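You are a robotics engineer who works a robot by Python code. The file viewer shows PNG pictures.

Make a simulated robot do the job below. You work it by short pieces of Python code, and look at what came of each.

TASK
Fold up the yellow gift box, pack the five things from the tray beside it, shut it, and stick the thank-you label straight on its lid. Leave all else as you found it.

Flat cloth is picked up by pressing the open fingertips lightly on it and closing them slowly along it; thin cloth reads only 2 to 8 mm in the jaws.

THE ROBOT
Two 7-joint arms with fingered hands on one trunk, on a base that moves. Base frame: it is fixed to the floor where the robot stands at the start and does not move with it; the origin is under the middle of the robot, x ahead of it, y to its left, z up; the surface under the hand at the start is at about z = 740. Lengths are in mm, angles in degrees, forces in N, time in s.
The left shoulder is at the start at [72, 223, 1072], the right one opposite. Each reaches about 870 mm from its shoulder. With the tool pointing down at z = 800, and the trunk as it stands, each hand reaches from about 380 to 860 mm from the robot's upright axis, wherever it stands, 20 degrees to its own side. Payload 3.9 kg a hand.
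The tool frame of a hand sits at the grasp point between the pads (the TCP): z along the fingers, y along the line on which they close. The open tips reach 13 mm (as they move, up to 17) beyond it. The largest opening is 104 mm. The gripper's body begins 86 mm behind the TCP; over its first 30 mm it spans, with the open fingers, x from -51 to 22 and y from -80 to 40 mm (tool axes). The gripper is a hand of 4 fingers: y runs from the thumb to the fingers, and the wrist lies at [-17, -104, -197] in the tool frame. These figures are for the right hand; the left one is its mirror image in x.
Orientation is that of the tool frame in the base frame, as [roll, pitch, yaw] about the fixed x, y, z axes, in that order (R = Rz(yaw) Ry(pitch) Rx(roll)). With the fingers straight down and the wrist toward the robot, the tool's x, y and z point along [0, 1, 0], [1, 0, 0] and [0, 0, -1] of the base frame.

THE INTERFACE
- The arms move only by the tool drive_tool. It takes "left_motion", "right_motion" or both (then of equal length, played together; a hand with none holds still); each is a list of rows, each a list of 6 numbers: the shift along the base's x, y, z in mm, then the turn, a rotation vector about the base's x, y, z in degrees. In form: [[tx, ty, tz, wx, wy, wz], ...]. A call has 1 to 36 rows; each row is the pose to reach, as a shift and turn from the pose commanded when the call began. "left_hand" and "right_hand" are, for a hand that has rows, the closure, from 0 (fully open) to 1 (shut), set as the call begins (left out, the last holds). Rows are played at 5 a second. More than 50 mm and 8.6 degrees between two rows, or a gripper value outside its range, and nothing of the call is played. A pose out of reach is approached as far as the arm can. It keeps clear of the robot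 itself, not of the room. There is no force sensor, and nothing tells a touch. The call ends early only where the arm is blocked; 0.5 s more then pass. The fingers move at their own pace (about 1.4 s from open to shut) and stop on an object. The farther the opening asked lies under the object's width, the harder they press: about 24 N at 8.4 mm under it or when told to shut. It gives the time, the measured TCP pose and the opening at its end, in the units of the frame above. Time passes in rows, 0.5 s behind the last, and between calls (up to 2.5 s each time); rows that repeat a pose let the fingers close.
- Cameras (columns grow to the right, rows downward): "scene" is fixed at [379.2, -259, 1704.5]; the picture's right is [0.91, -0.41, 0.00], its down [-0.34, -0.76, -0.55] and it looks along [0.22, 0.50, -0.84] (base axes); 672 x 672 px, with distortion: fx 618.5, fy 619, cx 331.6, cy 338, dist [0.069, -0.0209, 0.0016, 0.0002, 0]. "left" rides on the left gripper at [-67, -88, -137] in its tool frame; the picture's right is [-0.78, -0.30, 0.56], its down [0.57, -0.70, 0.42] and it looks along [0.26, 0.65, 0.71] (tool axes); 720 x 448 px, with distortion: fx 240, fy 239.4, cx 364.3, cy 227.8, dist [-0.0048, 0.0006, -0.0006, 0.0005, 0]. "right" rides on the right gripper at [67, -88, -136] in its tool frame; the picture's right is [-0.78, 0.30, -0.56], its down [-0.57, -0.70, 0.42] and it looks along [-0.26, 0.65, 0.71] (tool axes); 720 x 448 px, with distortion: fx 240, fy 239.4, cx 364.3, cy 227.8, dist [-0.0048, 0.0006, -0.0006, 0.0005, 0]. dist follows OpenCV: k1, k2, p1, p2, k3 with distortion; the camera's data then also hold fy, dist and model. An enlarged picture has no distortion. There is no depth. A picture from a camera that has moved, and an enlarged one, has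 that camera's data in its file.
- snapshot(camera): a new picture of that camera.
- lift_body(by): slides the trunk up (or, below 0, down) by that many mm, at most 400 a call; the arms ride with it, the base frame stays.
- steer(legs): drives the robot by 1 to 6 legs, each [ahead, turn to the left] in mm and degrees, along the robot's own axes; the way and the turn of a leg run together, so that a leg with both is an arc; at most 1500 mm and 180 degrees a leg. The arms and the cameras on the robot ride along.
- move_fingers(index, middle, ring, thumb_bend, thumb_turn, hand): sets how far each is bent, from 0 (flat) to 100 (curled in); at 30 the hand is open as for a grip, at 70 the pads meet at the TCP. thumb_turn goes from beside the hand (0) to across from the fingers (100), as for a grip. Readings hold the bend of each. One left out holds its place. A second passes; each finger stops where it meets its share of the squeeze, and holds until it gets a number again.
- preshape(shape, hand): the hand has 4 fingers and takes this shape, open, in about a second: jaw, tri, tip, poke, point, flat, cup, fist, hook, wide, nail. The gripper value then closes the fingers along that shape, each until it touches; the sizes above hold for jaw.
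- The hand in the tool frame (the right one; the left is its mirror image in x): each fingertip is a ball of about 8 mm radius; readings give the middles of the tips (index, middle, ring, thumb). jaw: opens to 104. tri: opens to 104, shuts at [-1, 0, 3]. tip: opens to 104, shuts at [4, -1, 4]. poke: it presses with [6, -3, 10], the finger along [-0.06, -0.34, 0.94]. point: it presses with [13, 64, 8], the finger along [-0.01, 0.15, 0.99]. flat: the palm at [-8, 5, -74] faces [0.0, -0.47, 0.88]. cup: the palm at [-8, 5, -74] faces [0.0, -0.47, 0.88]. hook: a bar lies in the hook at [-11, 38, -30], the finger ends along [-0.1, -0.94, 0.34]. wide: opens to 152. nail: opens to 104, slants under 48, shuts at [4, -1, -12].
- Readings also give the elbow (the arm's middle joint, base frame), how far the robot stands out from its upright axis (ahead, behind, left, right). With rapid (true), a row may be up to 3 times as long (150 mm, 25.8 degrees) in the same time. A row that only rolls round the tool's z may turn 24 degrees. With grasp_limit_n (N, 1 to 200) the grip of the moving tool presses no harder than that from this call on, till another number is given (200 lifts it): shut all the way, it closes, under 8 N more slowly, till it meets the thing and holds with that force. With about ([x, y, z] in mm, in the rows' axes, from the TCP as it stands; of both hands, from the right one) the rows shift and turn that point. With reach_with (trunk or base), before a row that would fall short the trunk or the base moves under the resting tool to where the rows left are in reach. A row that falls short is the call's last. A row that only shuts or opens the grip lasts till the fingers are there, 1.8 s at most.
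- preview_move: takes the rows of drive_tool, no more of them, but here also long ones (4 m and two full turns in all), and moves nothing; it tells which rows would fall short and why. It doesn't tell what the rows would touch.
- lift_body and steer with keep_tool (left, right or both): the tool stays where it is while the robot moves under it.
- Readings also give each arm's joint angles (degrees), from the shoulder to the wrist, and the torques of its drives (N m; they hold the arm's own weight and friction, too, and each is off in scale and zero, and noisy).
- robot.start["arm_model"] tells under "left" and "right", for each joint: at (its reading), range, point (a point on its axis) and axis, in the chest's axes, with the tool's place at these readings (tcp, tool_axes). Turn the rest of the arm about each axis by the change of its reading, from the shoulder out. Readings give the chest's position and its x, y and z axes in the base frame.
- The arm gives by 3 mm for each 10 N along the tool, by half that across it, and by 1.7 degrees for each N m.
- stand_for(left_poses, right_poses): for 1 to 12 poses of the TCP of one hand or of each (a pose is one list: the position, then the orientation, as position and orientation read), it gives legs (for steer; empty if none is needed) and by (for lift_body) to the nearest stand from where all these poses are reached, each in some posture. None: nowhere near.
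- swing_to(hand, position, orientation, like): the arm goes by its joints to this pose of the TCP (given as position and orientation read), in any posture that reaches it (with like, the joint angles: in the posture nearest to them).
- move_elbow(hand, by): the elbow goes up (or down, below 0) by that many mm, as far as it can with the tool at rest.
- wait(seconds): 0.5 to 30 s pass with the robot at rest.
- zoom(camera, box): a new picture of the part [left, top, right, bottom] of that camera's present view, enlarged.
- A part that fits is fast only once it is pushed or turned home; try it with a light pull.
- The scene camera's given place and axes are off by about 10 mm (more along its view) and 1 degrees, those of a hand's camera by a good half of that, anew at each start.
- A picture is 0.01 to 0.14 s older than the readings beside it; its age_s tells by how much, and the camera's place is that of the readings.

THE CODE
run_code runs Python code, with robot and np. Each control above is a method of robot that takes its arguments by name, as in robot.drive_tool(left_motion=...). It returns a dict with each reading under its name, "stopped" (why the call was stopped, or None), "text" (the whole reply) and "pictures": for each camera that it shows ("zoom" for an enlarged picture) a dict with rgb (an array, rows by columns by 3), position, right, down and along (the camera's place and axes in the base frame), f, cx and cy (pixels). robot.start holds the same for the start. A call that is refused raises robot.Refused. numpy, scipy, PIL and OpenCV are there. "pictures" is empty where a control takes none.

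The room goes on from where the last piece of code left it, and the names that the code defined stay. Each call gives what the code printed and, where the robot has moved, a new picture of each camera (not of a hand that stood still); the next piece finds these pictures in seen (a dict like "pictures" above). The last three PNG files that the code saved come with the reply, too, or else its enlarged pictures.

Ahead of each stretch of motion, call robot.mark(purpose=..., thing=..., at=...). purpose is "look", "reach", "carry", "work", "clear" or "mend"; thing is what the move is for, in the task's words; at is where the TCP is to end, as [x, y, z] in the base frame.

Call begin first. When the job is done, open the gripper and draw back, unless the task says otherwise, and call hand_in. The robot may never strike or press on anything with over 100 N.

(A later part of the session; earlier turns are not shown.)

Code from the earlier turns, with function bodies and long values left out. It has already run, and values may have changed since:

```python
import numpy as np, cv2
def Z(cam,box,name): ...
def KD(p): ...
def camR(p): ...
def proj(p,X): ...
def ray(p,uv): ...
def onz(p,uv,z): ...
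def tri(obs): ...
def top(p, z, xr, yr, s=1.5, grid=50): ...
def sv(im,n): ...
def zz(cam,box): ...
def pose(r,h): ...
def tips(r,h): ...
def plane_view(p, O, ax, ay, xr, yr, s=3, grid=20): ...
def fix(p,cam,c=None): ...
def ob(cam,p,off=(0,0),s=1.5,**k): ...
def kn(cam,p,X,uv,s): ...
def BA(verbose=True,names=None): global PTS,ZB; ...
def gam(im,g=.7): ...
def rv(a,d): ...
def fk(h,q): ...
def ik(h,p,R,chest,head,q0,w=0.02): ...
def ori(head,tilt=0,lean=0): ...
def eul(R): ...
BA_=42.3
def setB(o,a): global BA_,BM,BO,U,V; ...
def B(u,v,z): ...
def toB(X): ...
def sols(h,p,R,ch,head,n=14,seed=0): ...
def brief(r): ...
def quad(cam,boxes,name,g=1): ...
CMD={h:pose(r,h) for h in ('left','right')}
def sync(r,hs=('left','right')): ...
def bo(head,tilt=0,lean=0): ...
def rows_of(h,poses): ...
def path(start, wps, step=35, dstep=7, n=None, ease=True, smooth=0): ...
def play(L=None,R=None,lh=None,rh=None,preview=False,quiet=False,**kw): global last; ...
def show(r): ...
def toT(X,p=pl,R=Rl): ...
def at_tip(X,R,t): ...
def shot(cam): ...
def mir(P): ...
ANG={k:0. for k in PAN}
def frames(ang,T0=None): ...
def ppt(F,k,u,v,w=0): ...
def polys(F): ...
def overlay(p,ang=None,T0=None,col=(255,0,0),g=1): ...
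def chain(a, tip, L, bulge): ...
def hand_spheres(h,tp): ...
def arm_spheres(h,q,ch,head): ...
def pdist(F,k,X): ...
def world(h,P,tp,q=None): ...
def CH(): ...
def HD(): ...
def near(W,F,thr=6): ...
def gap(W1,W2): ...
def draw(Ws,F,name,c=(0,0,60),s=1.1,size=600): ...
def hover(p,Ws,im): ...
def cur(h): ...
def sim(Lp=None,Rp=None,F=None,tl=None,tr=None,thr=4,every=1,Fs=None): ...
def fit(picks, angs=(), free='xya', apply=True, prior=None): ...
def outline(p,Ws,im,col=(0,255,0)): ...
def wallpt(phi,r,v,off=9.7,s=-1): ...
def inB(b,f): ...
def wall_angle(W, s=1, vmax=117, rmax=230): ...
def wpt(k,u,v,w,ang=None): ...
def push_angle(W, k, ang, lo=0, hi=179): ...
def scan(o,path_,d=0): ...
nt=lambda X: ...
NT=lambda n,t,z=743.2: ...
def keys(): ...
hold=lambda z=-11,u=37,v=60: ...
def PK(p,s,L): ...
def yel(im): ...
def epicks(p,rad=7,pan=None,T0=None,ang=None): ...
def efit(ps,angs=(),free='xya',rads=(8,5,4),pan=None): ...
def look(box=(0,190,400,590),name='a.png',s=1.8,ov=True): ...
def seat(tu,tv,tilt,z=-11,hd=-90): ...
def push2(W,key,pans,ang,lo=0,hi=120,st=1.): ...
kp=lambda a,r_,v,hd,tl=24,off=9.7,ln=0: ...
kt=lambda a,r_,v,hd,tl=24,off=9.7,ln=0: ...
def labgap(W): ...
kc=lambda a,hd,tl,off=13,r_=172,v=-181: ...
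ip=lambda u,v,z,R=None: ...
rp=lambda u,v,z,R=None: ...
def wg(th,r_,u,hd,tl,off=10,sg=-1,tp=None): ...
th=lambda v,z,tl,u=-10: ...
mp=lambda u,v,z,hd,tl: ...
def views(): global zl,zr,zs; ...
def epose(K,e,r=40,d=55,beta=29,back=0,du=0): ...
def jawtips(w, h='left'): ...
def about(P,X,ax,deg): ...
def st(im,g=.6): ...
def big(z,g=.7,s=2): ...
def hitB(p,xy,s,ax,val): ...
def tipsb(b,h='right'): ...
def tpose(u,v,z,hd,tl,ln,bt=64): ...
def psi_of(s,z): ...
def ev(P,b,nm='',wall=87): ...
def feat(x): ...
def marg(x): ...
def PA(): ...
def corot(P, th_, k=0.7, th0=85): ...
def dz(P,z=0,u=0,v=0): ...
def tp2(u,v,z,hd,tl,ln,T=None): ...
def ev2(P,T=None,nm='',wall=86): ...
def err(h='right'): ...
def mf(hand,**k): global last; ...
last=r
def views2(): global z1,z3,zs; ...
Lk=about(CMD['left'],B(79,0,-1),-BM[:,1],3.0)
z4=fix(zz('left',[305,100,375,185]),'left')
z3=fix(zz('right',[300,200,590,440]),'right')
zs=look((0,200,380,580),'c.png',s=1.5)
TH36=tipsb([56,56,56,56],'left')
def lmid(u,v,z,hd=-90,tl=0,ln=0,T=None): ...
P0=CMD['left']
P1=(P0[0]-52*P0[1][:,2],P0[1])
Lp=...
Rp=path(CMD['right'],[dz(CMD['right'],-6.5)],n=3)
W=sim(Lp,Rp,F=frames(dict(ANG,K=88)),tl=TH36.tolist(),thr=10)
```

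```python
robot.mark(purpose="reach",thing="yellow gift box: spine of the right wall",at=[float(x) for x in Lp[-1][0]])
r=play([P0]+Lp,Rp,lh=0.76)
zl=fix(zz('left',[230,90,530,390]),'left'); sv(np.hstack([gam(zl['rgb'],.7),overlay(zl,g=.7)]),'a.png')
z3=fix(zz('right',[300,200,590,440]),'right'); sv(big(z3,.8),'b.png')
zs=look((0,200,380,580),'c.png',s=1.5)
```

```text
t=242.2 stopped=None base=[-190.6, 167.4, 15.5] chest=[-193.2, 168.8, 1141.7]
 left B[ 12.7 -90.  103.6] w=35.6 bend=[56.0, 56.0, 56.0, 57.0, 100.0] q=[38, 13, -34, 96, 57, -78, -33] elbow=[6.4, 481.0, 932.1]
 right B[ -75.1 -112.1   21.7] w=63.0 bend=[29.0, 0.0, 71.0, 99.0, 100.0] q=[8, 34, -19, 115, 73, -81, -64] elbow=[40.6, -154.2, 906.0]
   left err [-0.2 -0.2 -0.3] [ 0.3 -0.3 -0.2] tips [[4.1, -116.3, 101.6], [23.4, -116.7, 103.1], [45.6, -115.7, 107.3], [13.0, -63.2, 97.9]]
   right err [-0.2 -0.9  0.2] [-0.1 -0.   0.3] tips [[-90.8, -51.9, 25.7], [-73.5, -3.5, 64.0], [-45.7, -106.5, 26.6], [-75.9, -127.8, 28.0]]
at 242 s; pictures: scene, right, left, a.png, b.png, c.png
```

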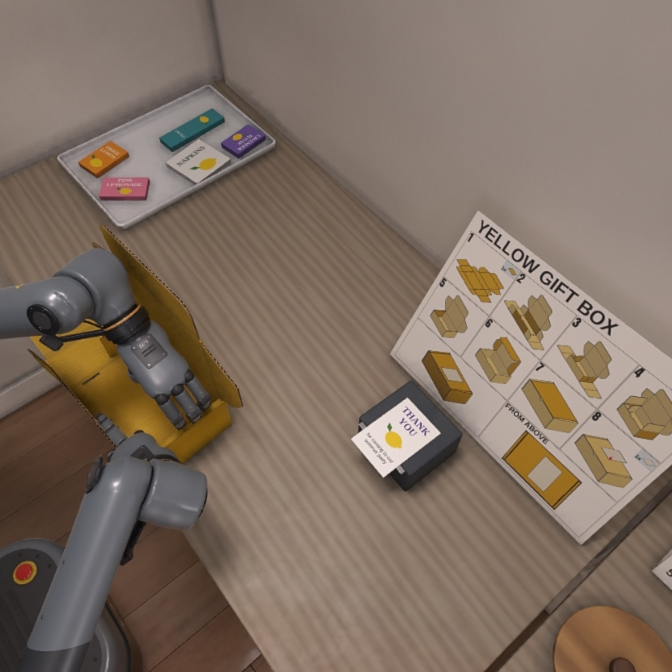

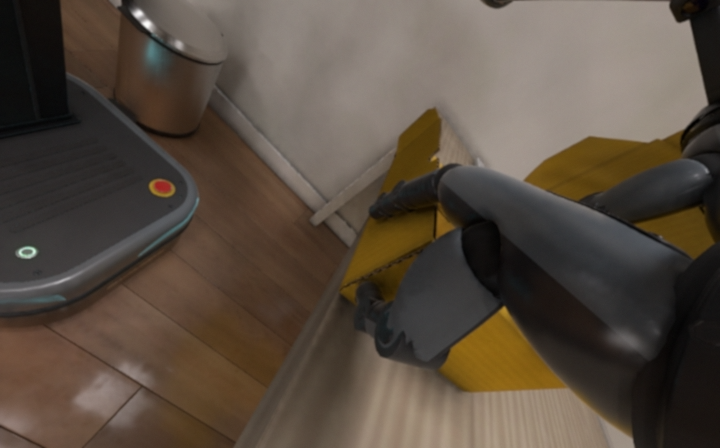

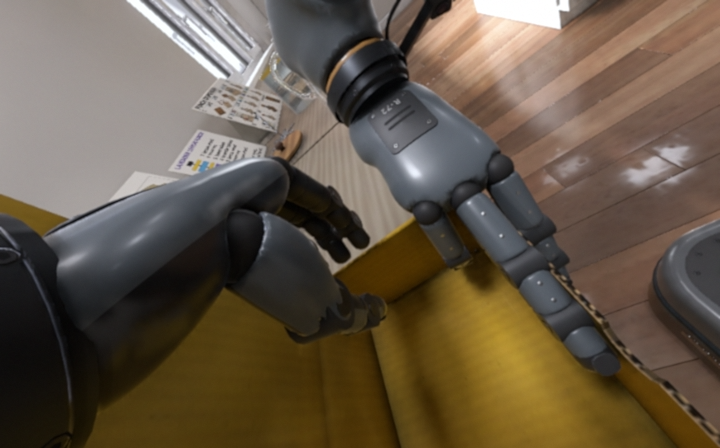

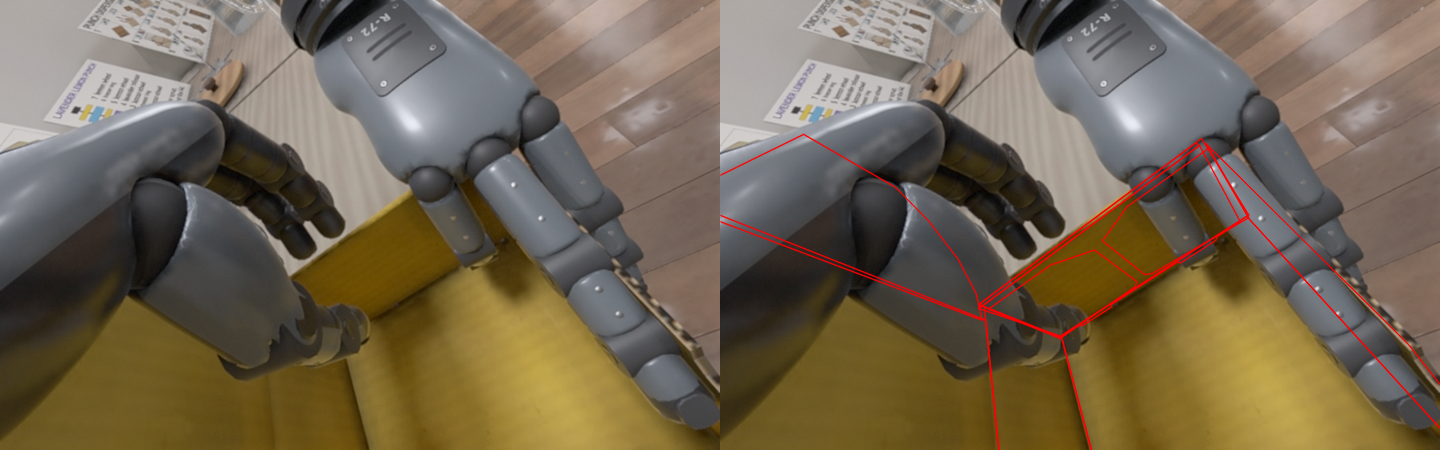

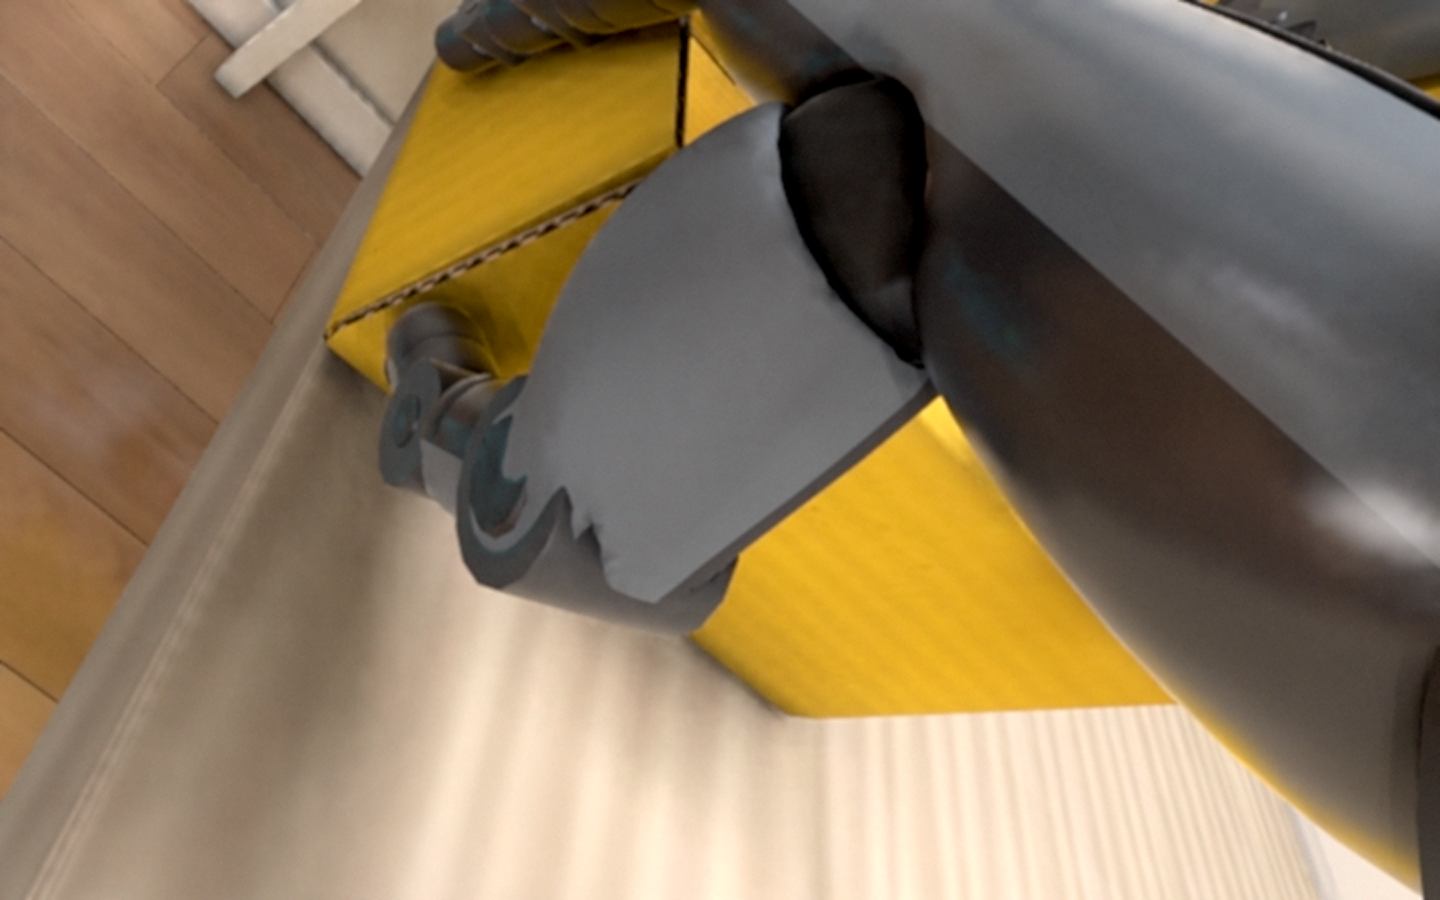

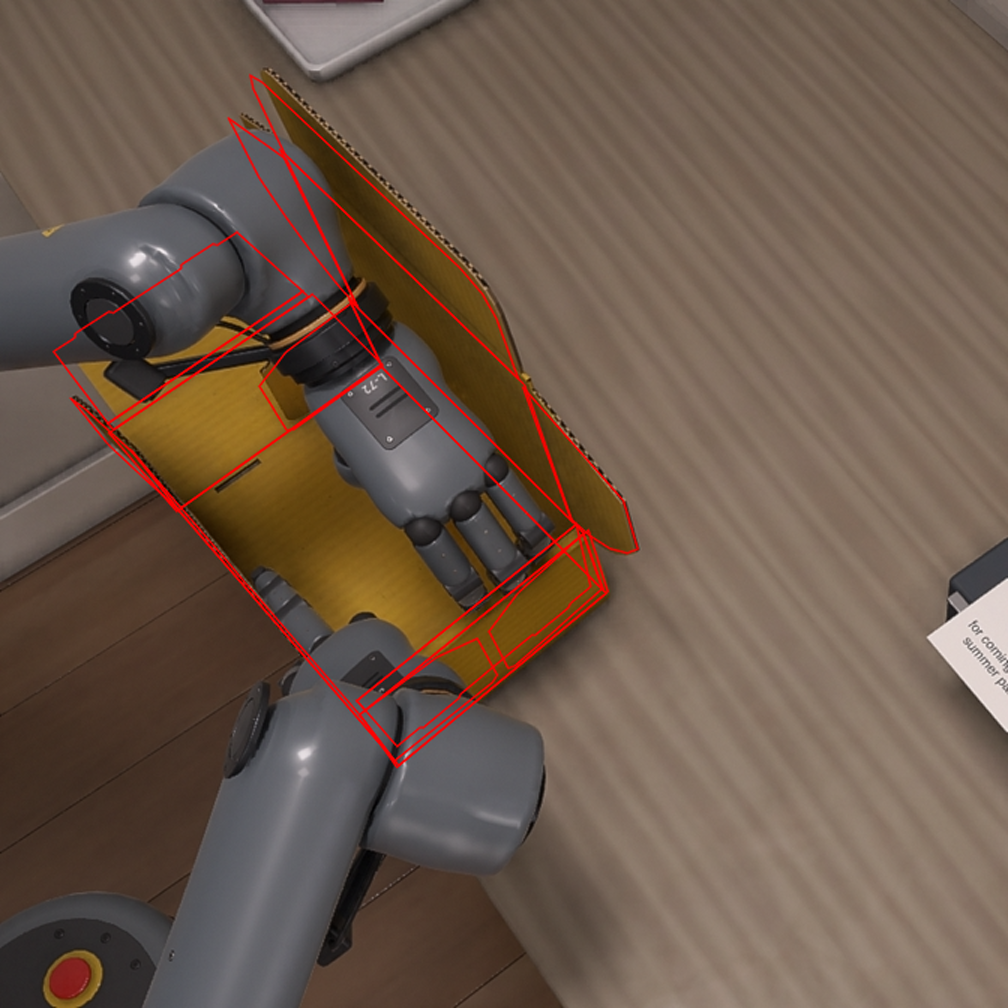

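```python
Pp=dz(CMD['left'],-19)
robot.mark(purpose="work",thing="yellow gift box: press the right tabs into their slots",at=[float(x) for x in Pp[0]])
r=play(path(CMD['left'],[Pp],n=4,ease=False),None)
zl=fix(zz('left',[310,200,500,350]),'left'); sv(big(zl,.6),'a.png')
z3=fix(zz('right',[300,200,590,440]),'right'); sv(big(z3,.8),'b.png')
z6=fix(zz('scene',[150,375,250,475]),'scene'); sv(cv2.resize(st(z6['rgb'],.9),None,fx=1.5,fy=1.5),'c.png')
```

```text
t=243.3 stopped=None base=[-190.6, 167.4, 15.5] chest=[-194.1, 168.8, 1141.9]
 left B[ 11.5 -90.5  91.7] w=36.8 bend=[56.0, 57.0, 56.0, 57.0, 100.0] q=[36, 13, -34, 94, 57, -76, -34] elbow=[2.2, 478.6, 927.7]
 right B[ -73.8 -111.8   19.7] w=63.0 bend=[29.0, 0.0, 71.0, 99.0, 100.0] q=[8, 34, -20, 115, 73, -81, -64] elbow=[40.6, -154.2, 906.0]
   left err [-1.5 -0.7  6.8] [-0.9 -0.1 -0.2] tips [[2.5, -117.9, 90.8], [22.5, -116.0, 90.8], [44.4, -116.1, 95.8], [11.7, -63.8, 85.5]]
   right err [ 1.2 -0.6 -1.8] [-0.1  0.2  0.2] tips [[-89.3, -51.6, 23.7], [-71.8, -3.3, 62.0], [-44.3, -106.3, 24.5], [-75.0, -128.3, 24.5]]
at 243 s; pictures: scene, left, a.png, b.png, c.png
```

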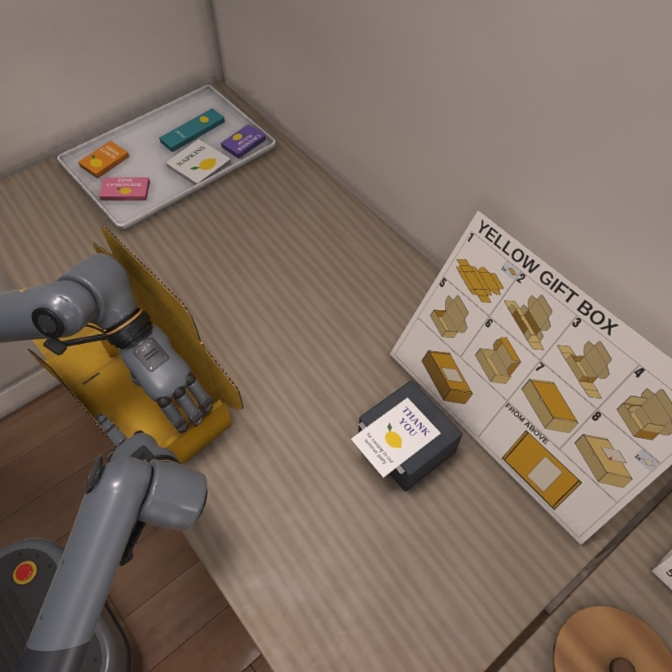

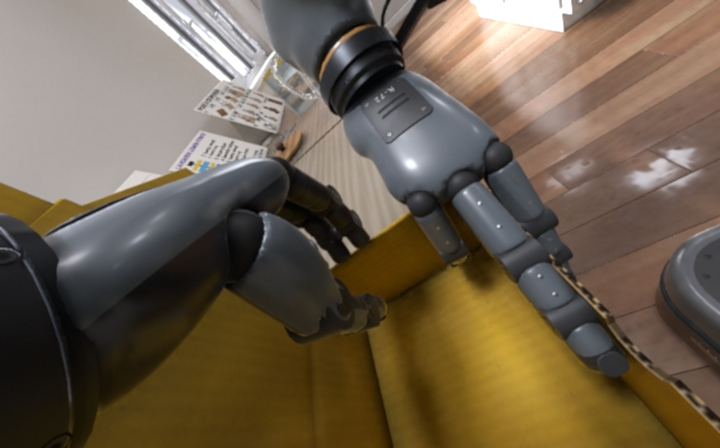

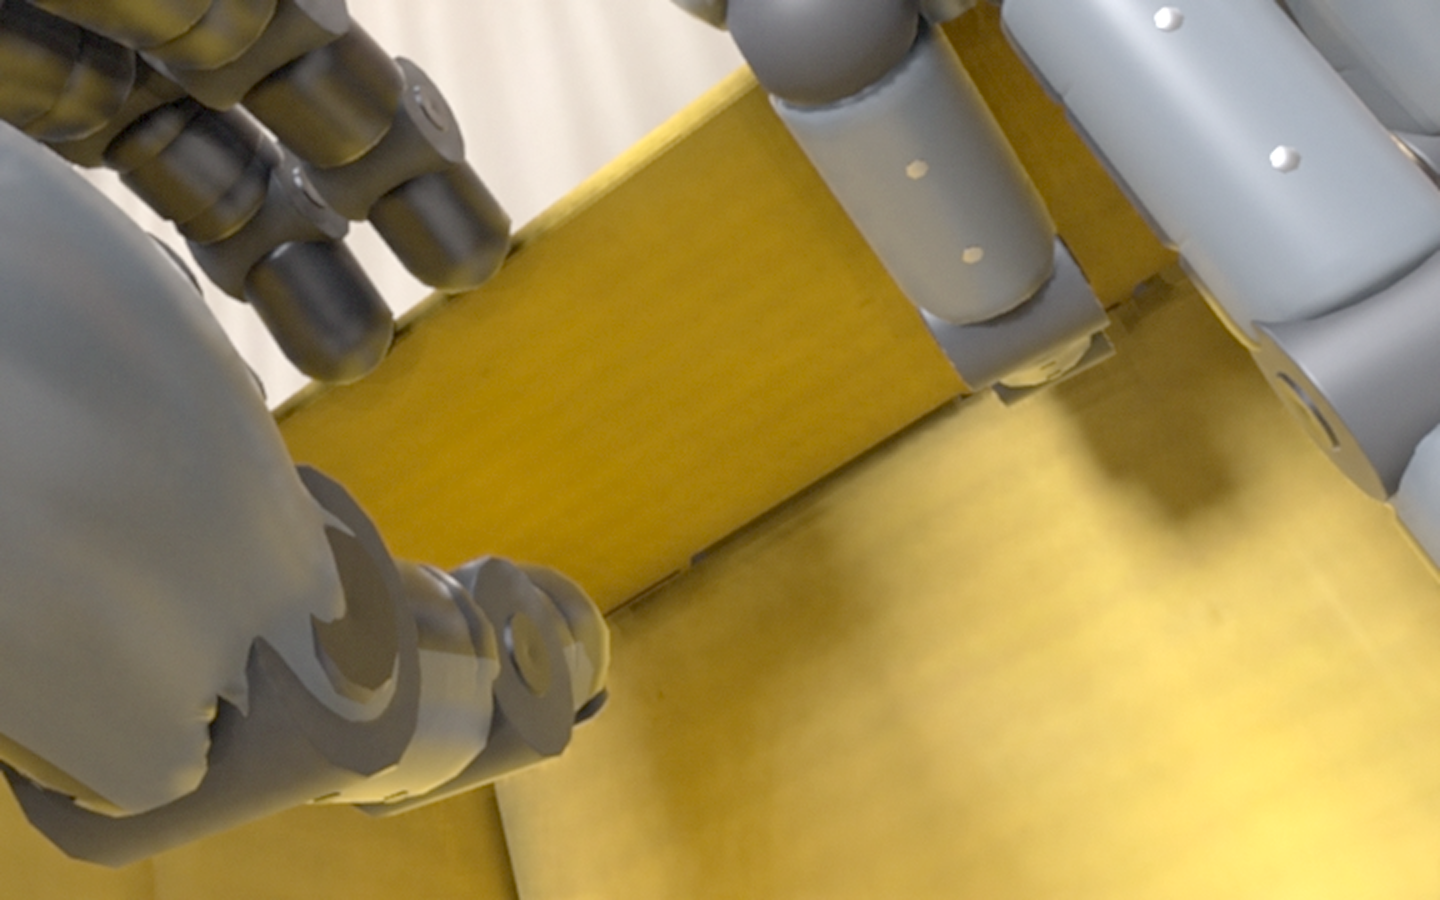

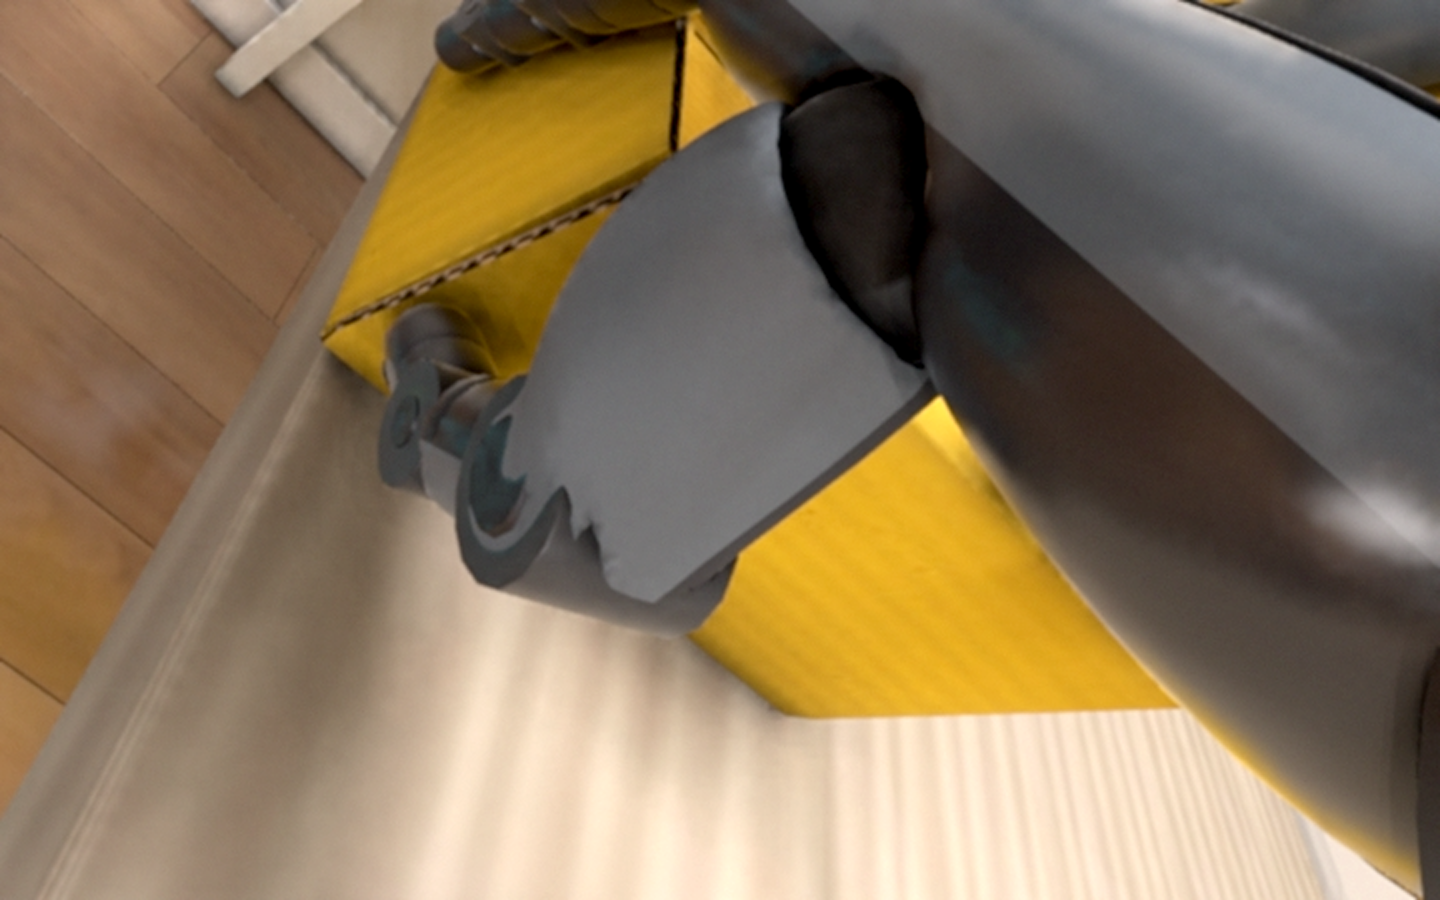

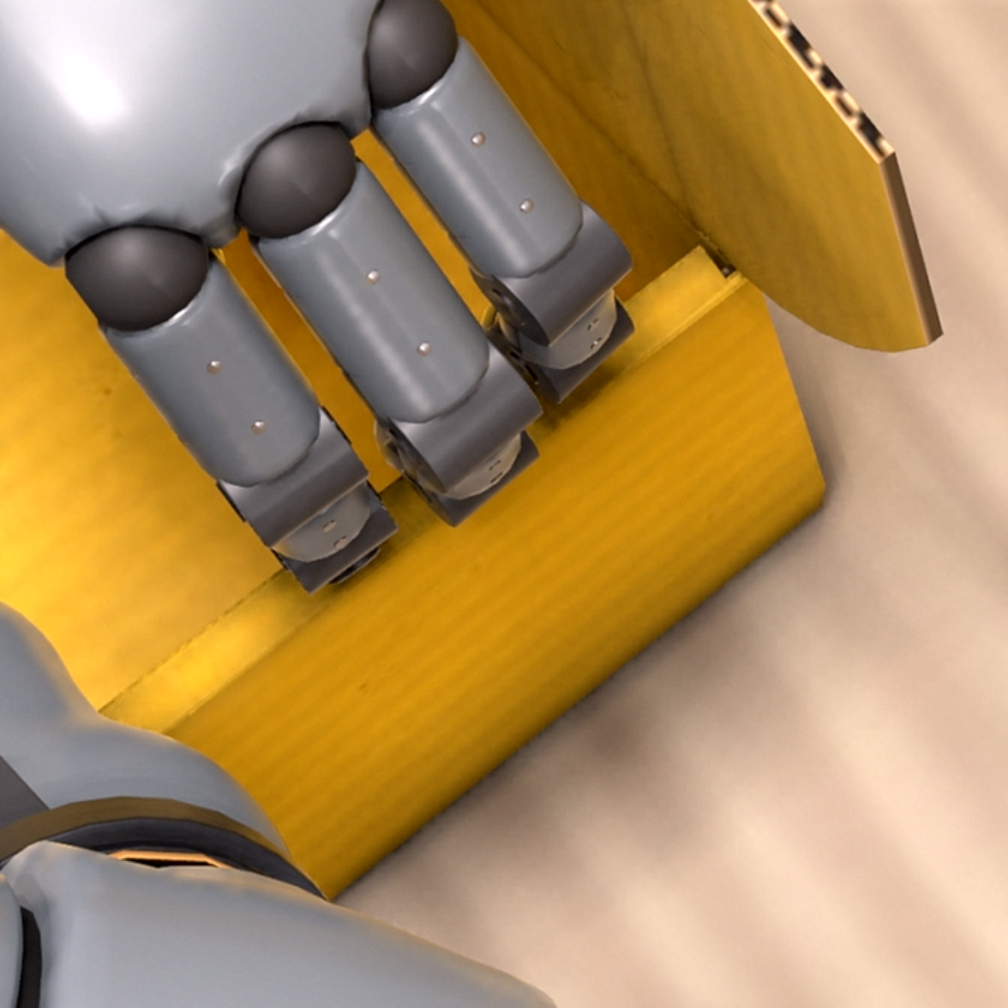

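```python
robot.mark(purpose="work",thing="yellow gift box: check that the right tabs hold",at=[float(x) for x in CMD['right'][0]])
r=mf('right',ring=56,thumb_bend=45); print(last['right_fingertips'])
zl=fix(zz('left',[310,200,500,350]),'left'); sv(big(zl,.6),'a.png')
z3=fix(zz('right',[300,200,590,440]),'right'); sv(big(z3,.8),'b.png')
```

```text
t=245.3 stopped=None base=[-190.6, 167.4, 15.5] chest=[-195.0, 169.7, 1140.7]
 left B[ 11.7 -88.8  91.8] w=35.6 bend=[55.0, 56.0, 56.0, 56.0, 100.0] q=[36, 13, -34, 94, 57, -76, -34] elbow=[2.2, 478.6, 927.7]
 right B[ -73.9 -110.6   22.7] w=91.3 bend=[29.0, 4.0, 63.0, 39.0, 99.0] q=[9, 34, -20, 115, 73, -81, -64] elbow=[44.5, -152.6, 905.0]
   left err [-1.3  1.1  6.9] [-1.2 -0.1 -0.3] tips [[2.2, -115.5, 89.7], [22.8, -114.7, 92.0], [44.6, -114.4, 96.0], [11.9, -62.1, 85.4]]
   right err [1.  0.6 1.2] [-0.3 -0.2  0.3] tips [[-89.6, -50.4, 26.4], [-69.7, -11.7, 49.9], [-43.3, -91.1, 30.3], [-71.0, -154.5, 15.3]]
[[13.1, 60.9, 1.7], [-10.8, 101.1, -14.4], [-32.0, 18.8, -1.4], [-0.6, -44.6, 2.3]]
at 246 s; pictures: scene, right, a.png, b.png
```

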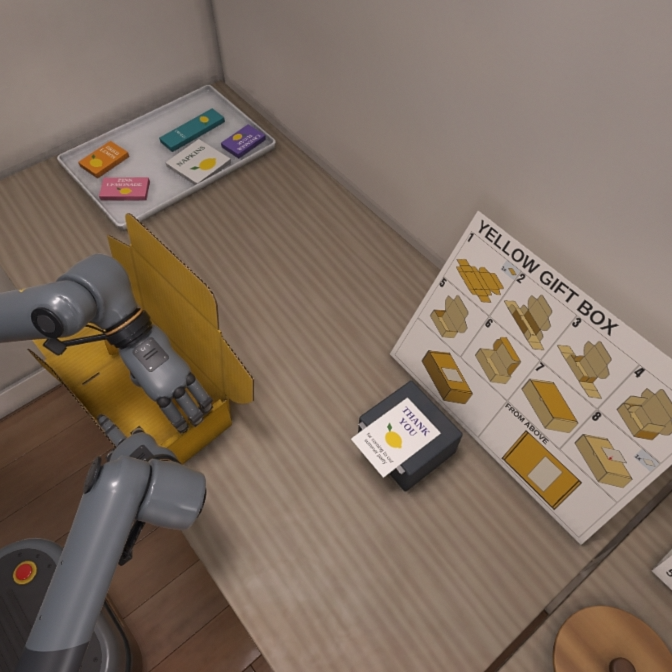

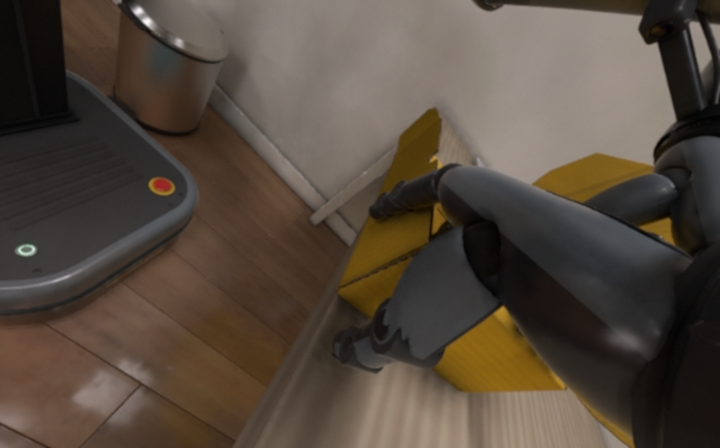

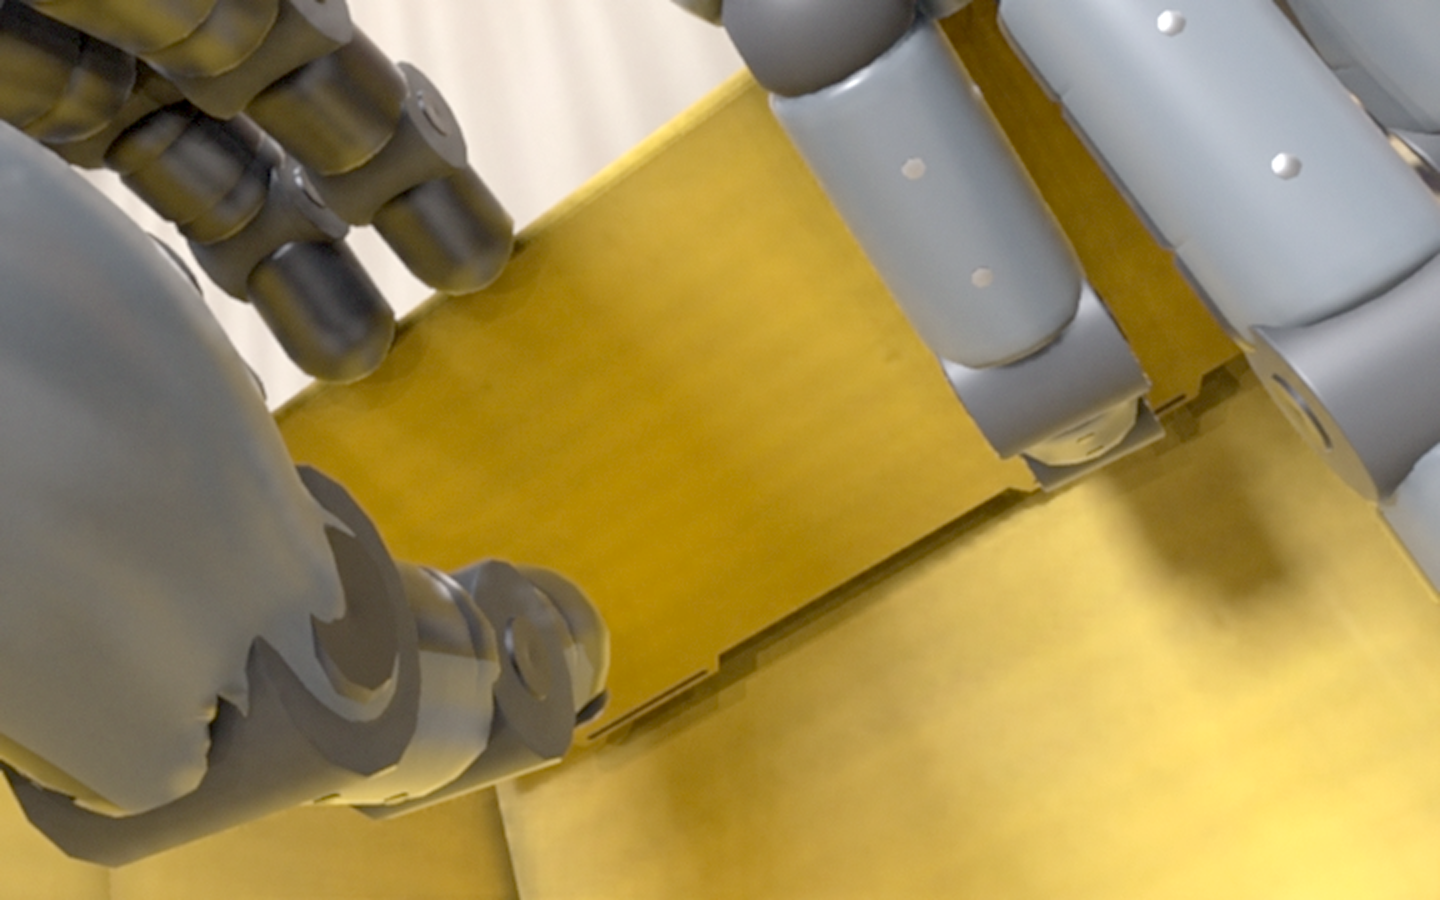

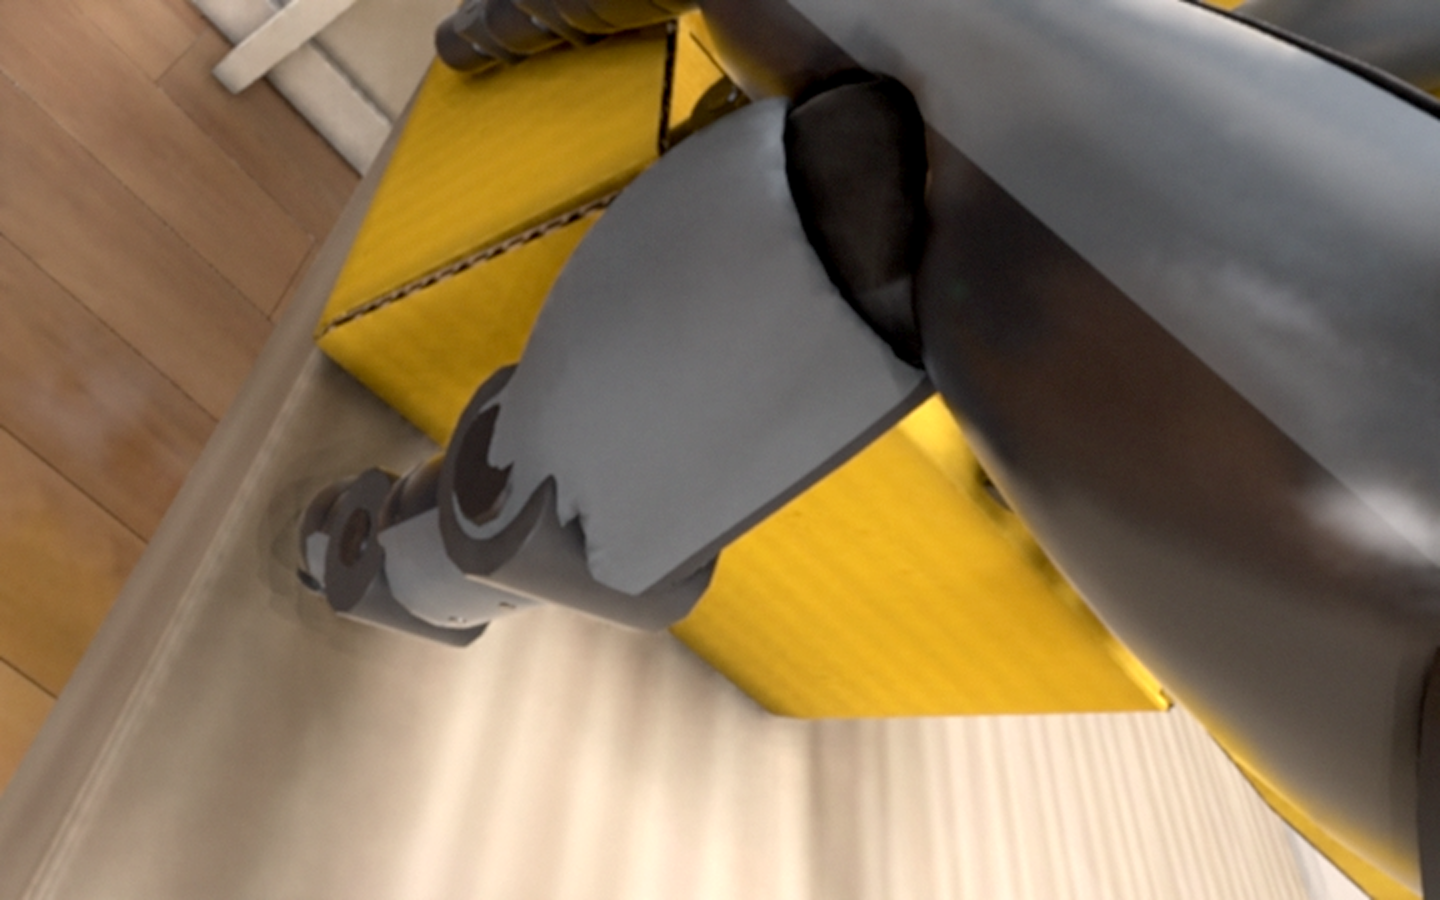

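```python
ANG.update(K=84,lid=0); setB(B(1,-1,0),BA_-1)
zs=look((0,200,380,580),'c.png',s=1.5)
pr=fix(shot('right'),'right'); pl=fix(shot('left'),'left')
efit([zs],angs=('K',),free='xya',rads=(9,6,4),pan=['K','lid','tuck','dR','sR','F','eLF'])
zs=look((0,200,380,580),'c.png',s=1.5)
z6=fix(zz('scene',[190,385,245,440]),'scene'); sv(cv2.resize(st(z6['rgb'],.9),None,fx=1.5,fy=1.5),'b.png')
z5=fix(zz('right',[490,300,600,410]),'right'); sv(big(z5,1.0),'a.png')
show(last)
```

```text
n,t [377.9 221.6] head 4.2 zrp [0. 0. 0.] {'K': 83.3} med res 0.77 {'K': 6, 'lid': 4, 'tuck': 24, 'dR': 13, 'sR': 17, 'F': 7, 'eLF': 3}
t=245.3 stopped=None base=[-190.6, 167.4, 15.5] chest=[-195.0, 169.7, 1140.7]
 left B[ 12.3 -86.8  91.8] w=35.6 bend=[55.0, 56.0, 56.0, 56.0, 100.0] q=[36, 13, -34, 94, 57, -76, -34] elbow=[2.2, 478.6, 927.7]
 right B[ -72.7 -111.1   22.7] w=91.3 bend=[29.0, 4.0, 63.0, 39.0, 99.0] q=[9, 34, -20, 115, 73, -81, -64] elbow=[44.5, -152.6, 905.0]
   left err [-1.3  1.   6.9] [-1.2 -0.1 -0.3] tips [[3.5, -113.7, 89.7], [24.1, -112.4, 92.0], [45.9, -111.5, 96.0], [11.7, -60.2, 85.4]]
   right err [1.  0.7 1.2] [-0.3 -0.2  0.3] tips [[-90.1, -51.4, 26.4], [-71.4, -12.1, 49.9], [-42.6, -90.7, 30.3], [-68.4, -155.0, 15.3]]
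at 246 s; pictures: c.png, b.png, a.png
```

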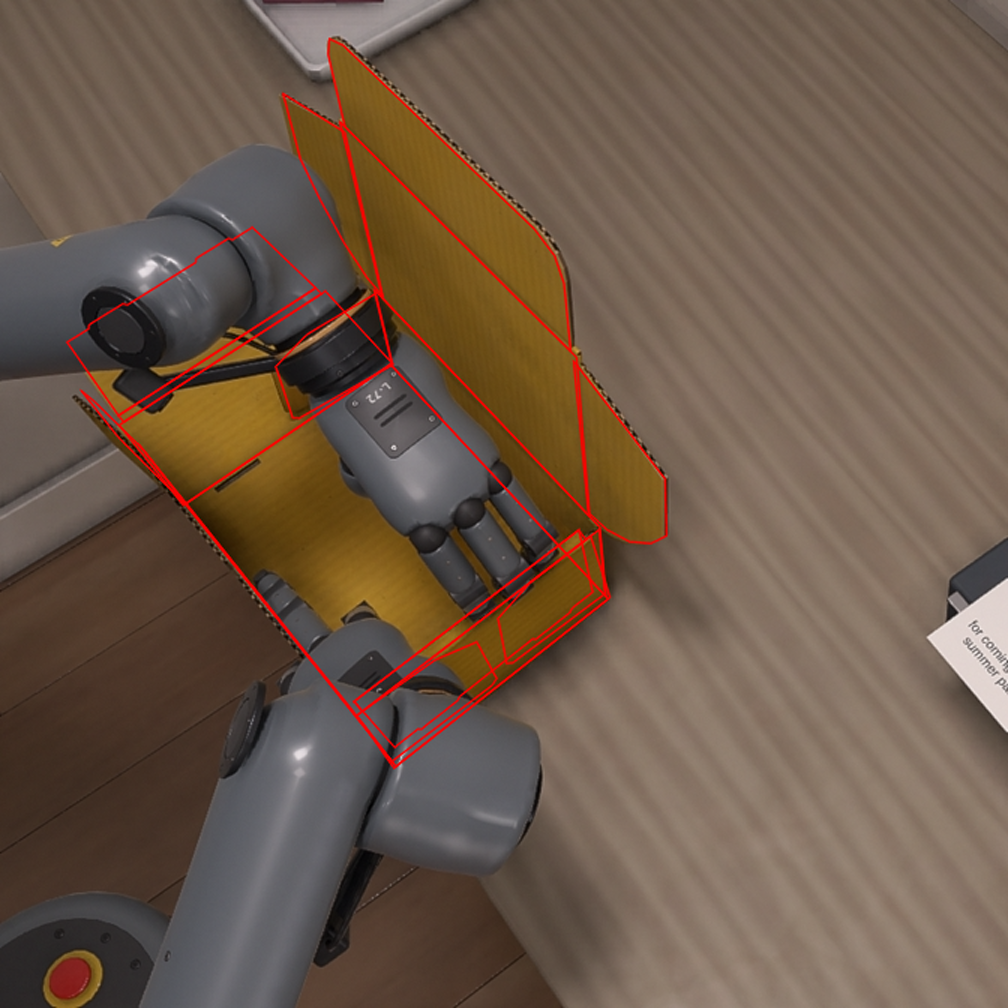

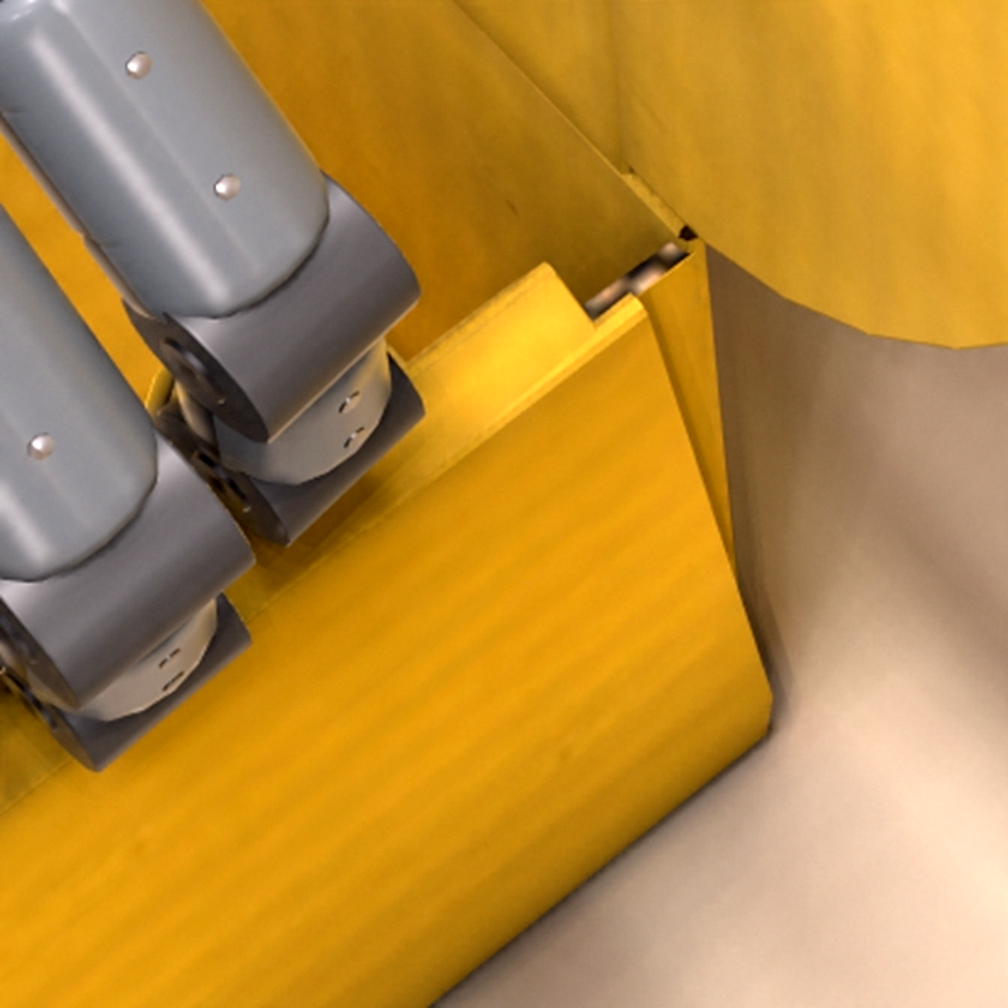

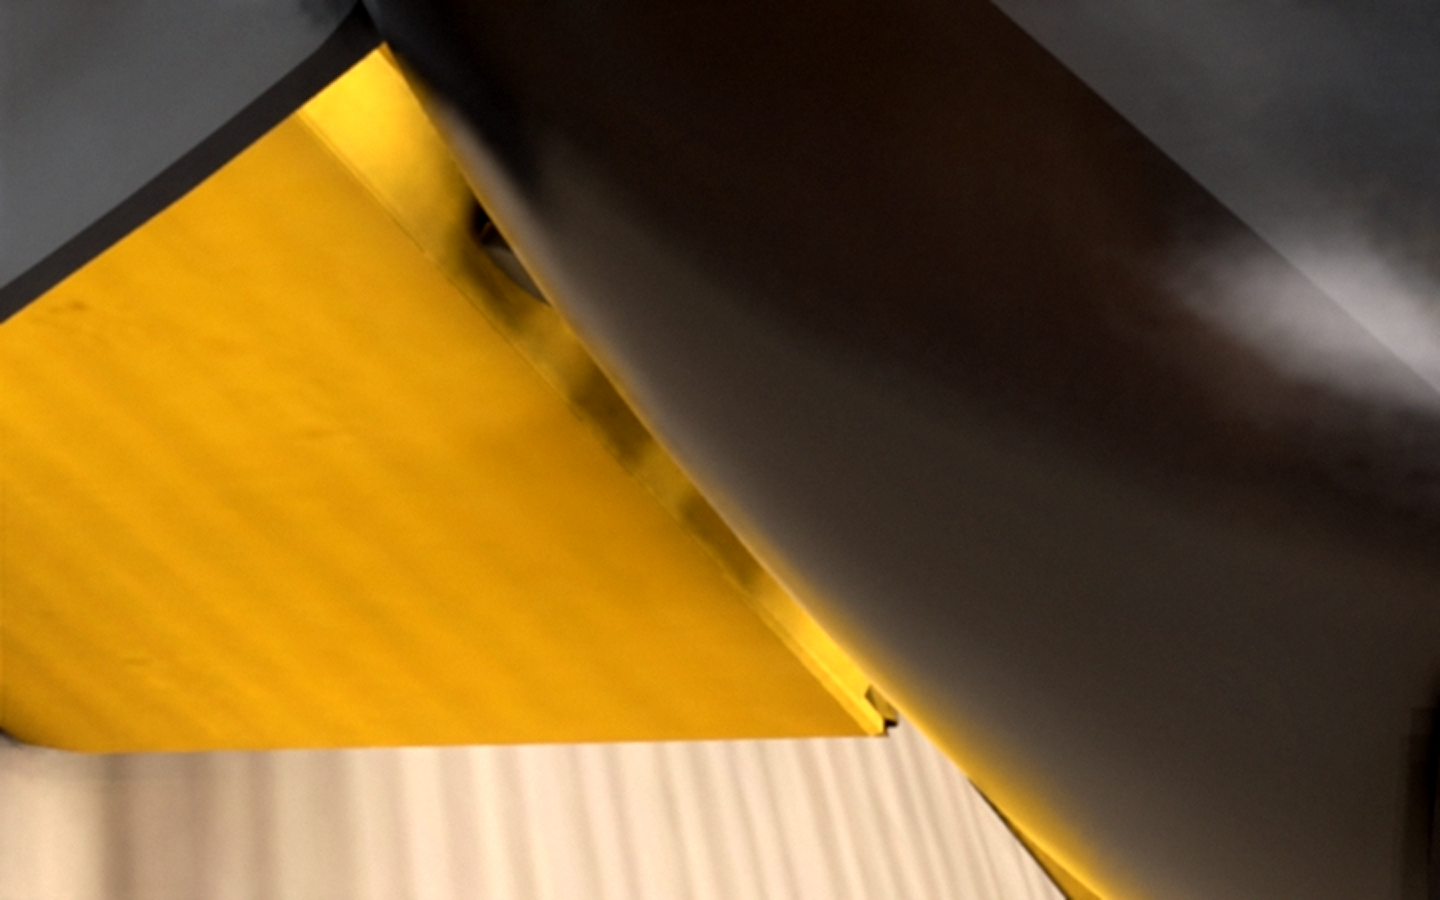

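```python
robot.mark(purpose="work",thing="yellow gift box: press the right spine flat",at=[float(x) for x in dz(CMD['left'],-6)[0]])
r=play(path(CMD['left'],[dz(CMD['left'],-6)],n=2,ease=False),None)
zs=look((0,200,380,580),'c.png',s=1.5)
zl=fix(zz('left',[310,200,500,350]),'left'); sv(big(zl,.6),'a.png')
z6=fix(zz('scene',[190,385,245,440]),'scene'); sv(cv2.resize(st(z6['rgb'],.9),None,fx=1.5,fy=1.5),'b.png')
```

```text
t=246.7 stopped=None base=[-190.5, 167.4, 15.5] chest=[-194.9, 168.9, 1142.8]
 left B[ 12.6 -88.4  91.1] w=37.6 bend=[56.0, 57.0, 56.0, 56.0, 100.0] q=[36, 13, -34, 94, 57, -75, -35] elbow=[-0.2, 478.9, 925.3]
 right B[ -74.8 -112.2   20.5] w=90.9 bend=[29.0, 0.0, 56.0, 38.0, 99.0] q=[8, 34, -19, 115, 73, -81, -64] elbow=[44.5, -152.6, 905.0]
   left err [-1.  -0.6 12.2] [-1.7 -0.4  0.1] tips [[4.6, -114.6, 90.6], [24.0, -113.2, 91.9], [46.4, -112.8, 95.7], [11.9, -61.8, 84.5]]
   right err [-1.1 -0.4 -1. ] [-0.3 -0.3  0.2] tips [[-90.7, -52.7, 24.3], [-74.0, -7.9, 55.5], [-44.9, -84.1, 26.6], [-69.4, -156.5, 13.4]]
at 247 s; pictures: scene, c.png, a.png, b.png
```

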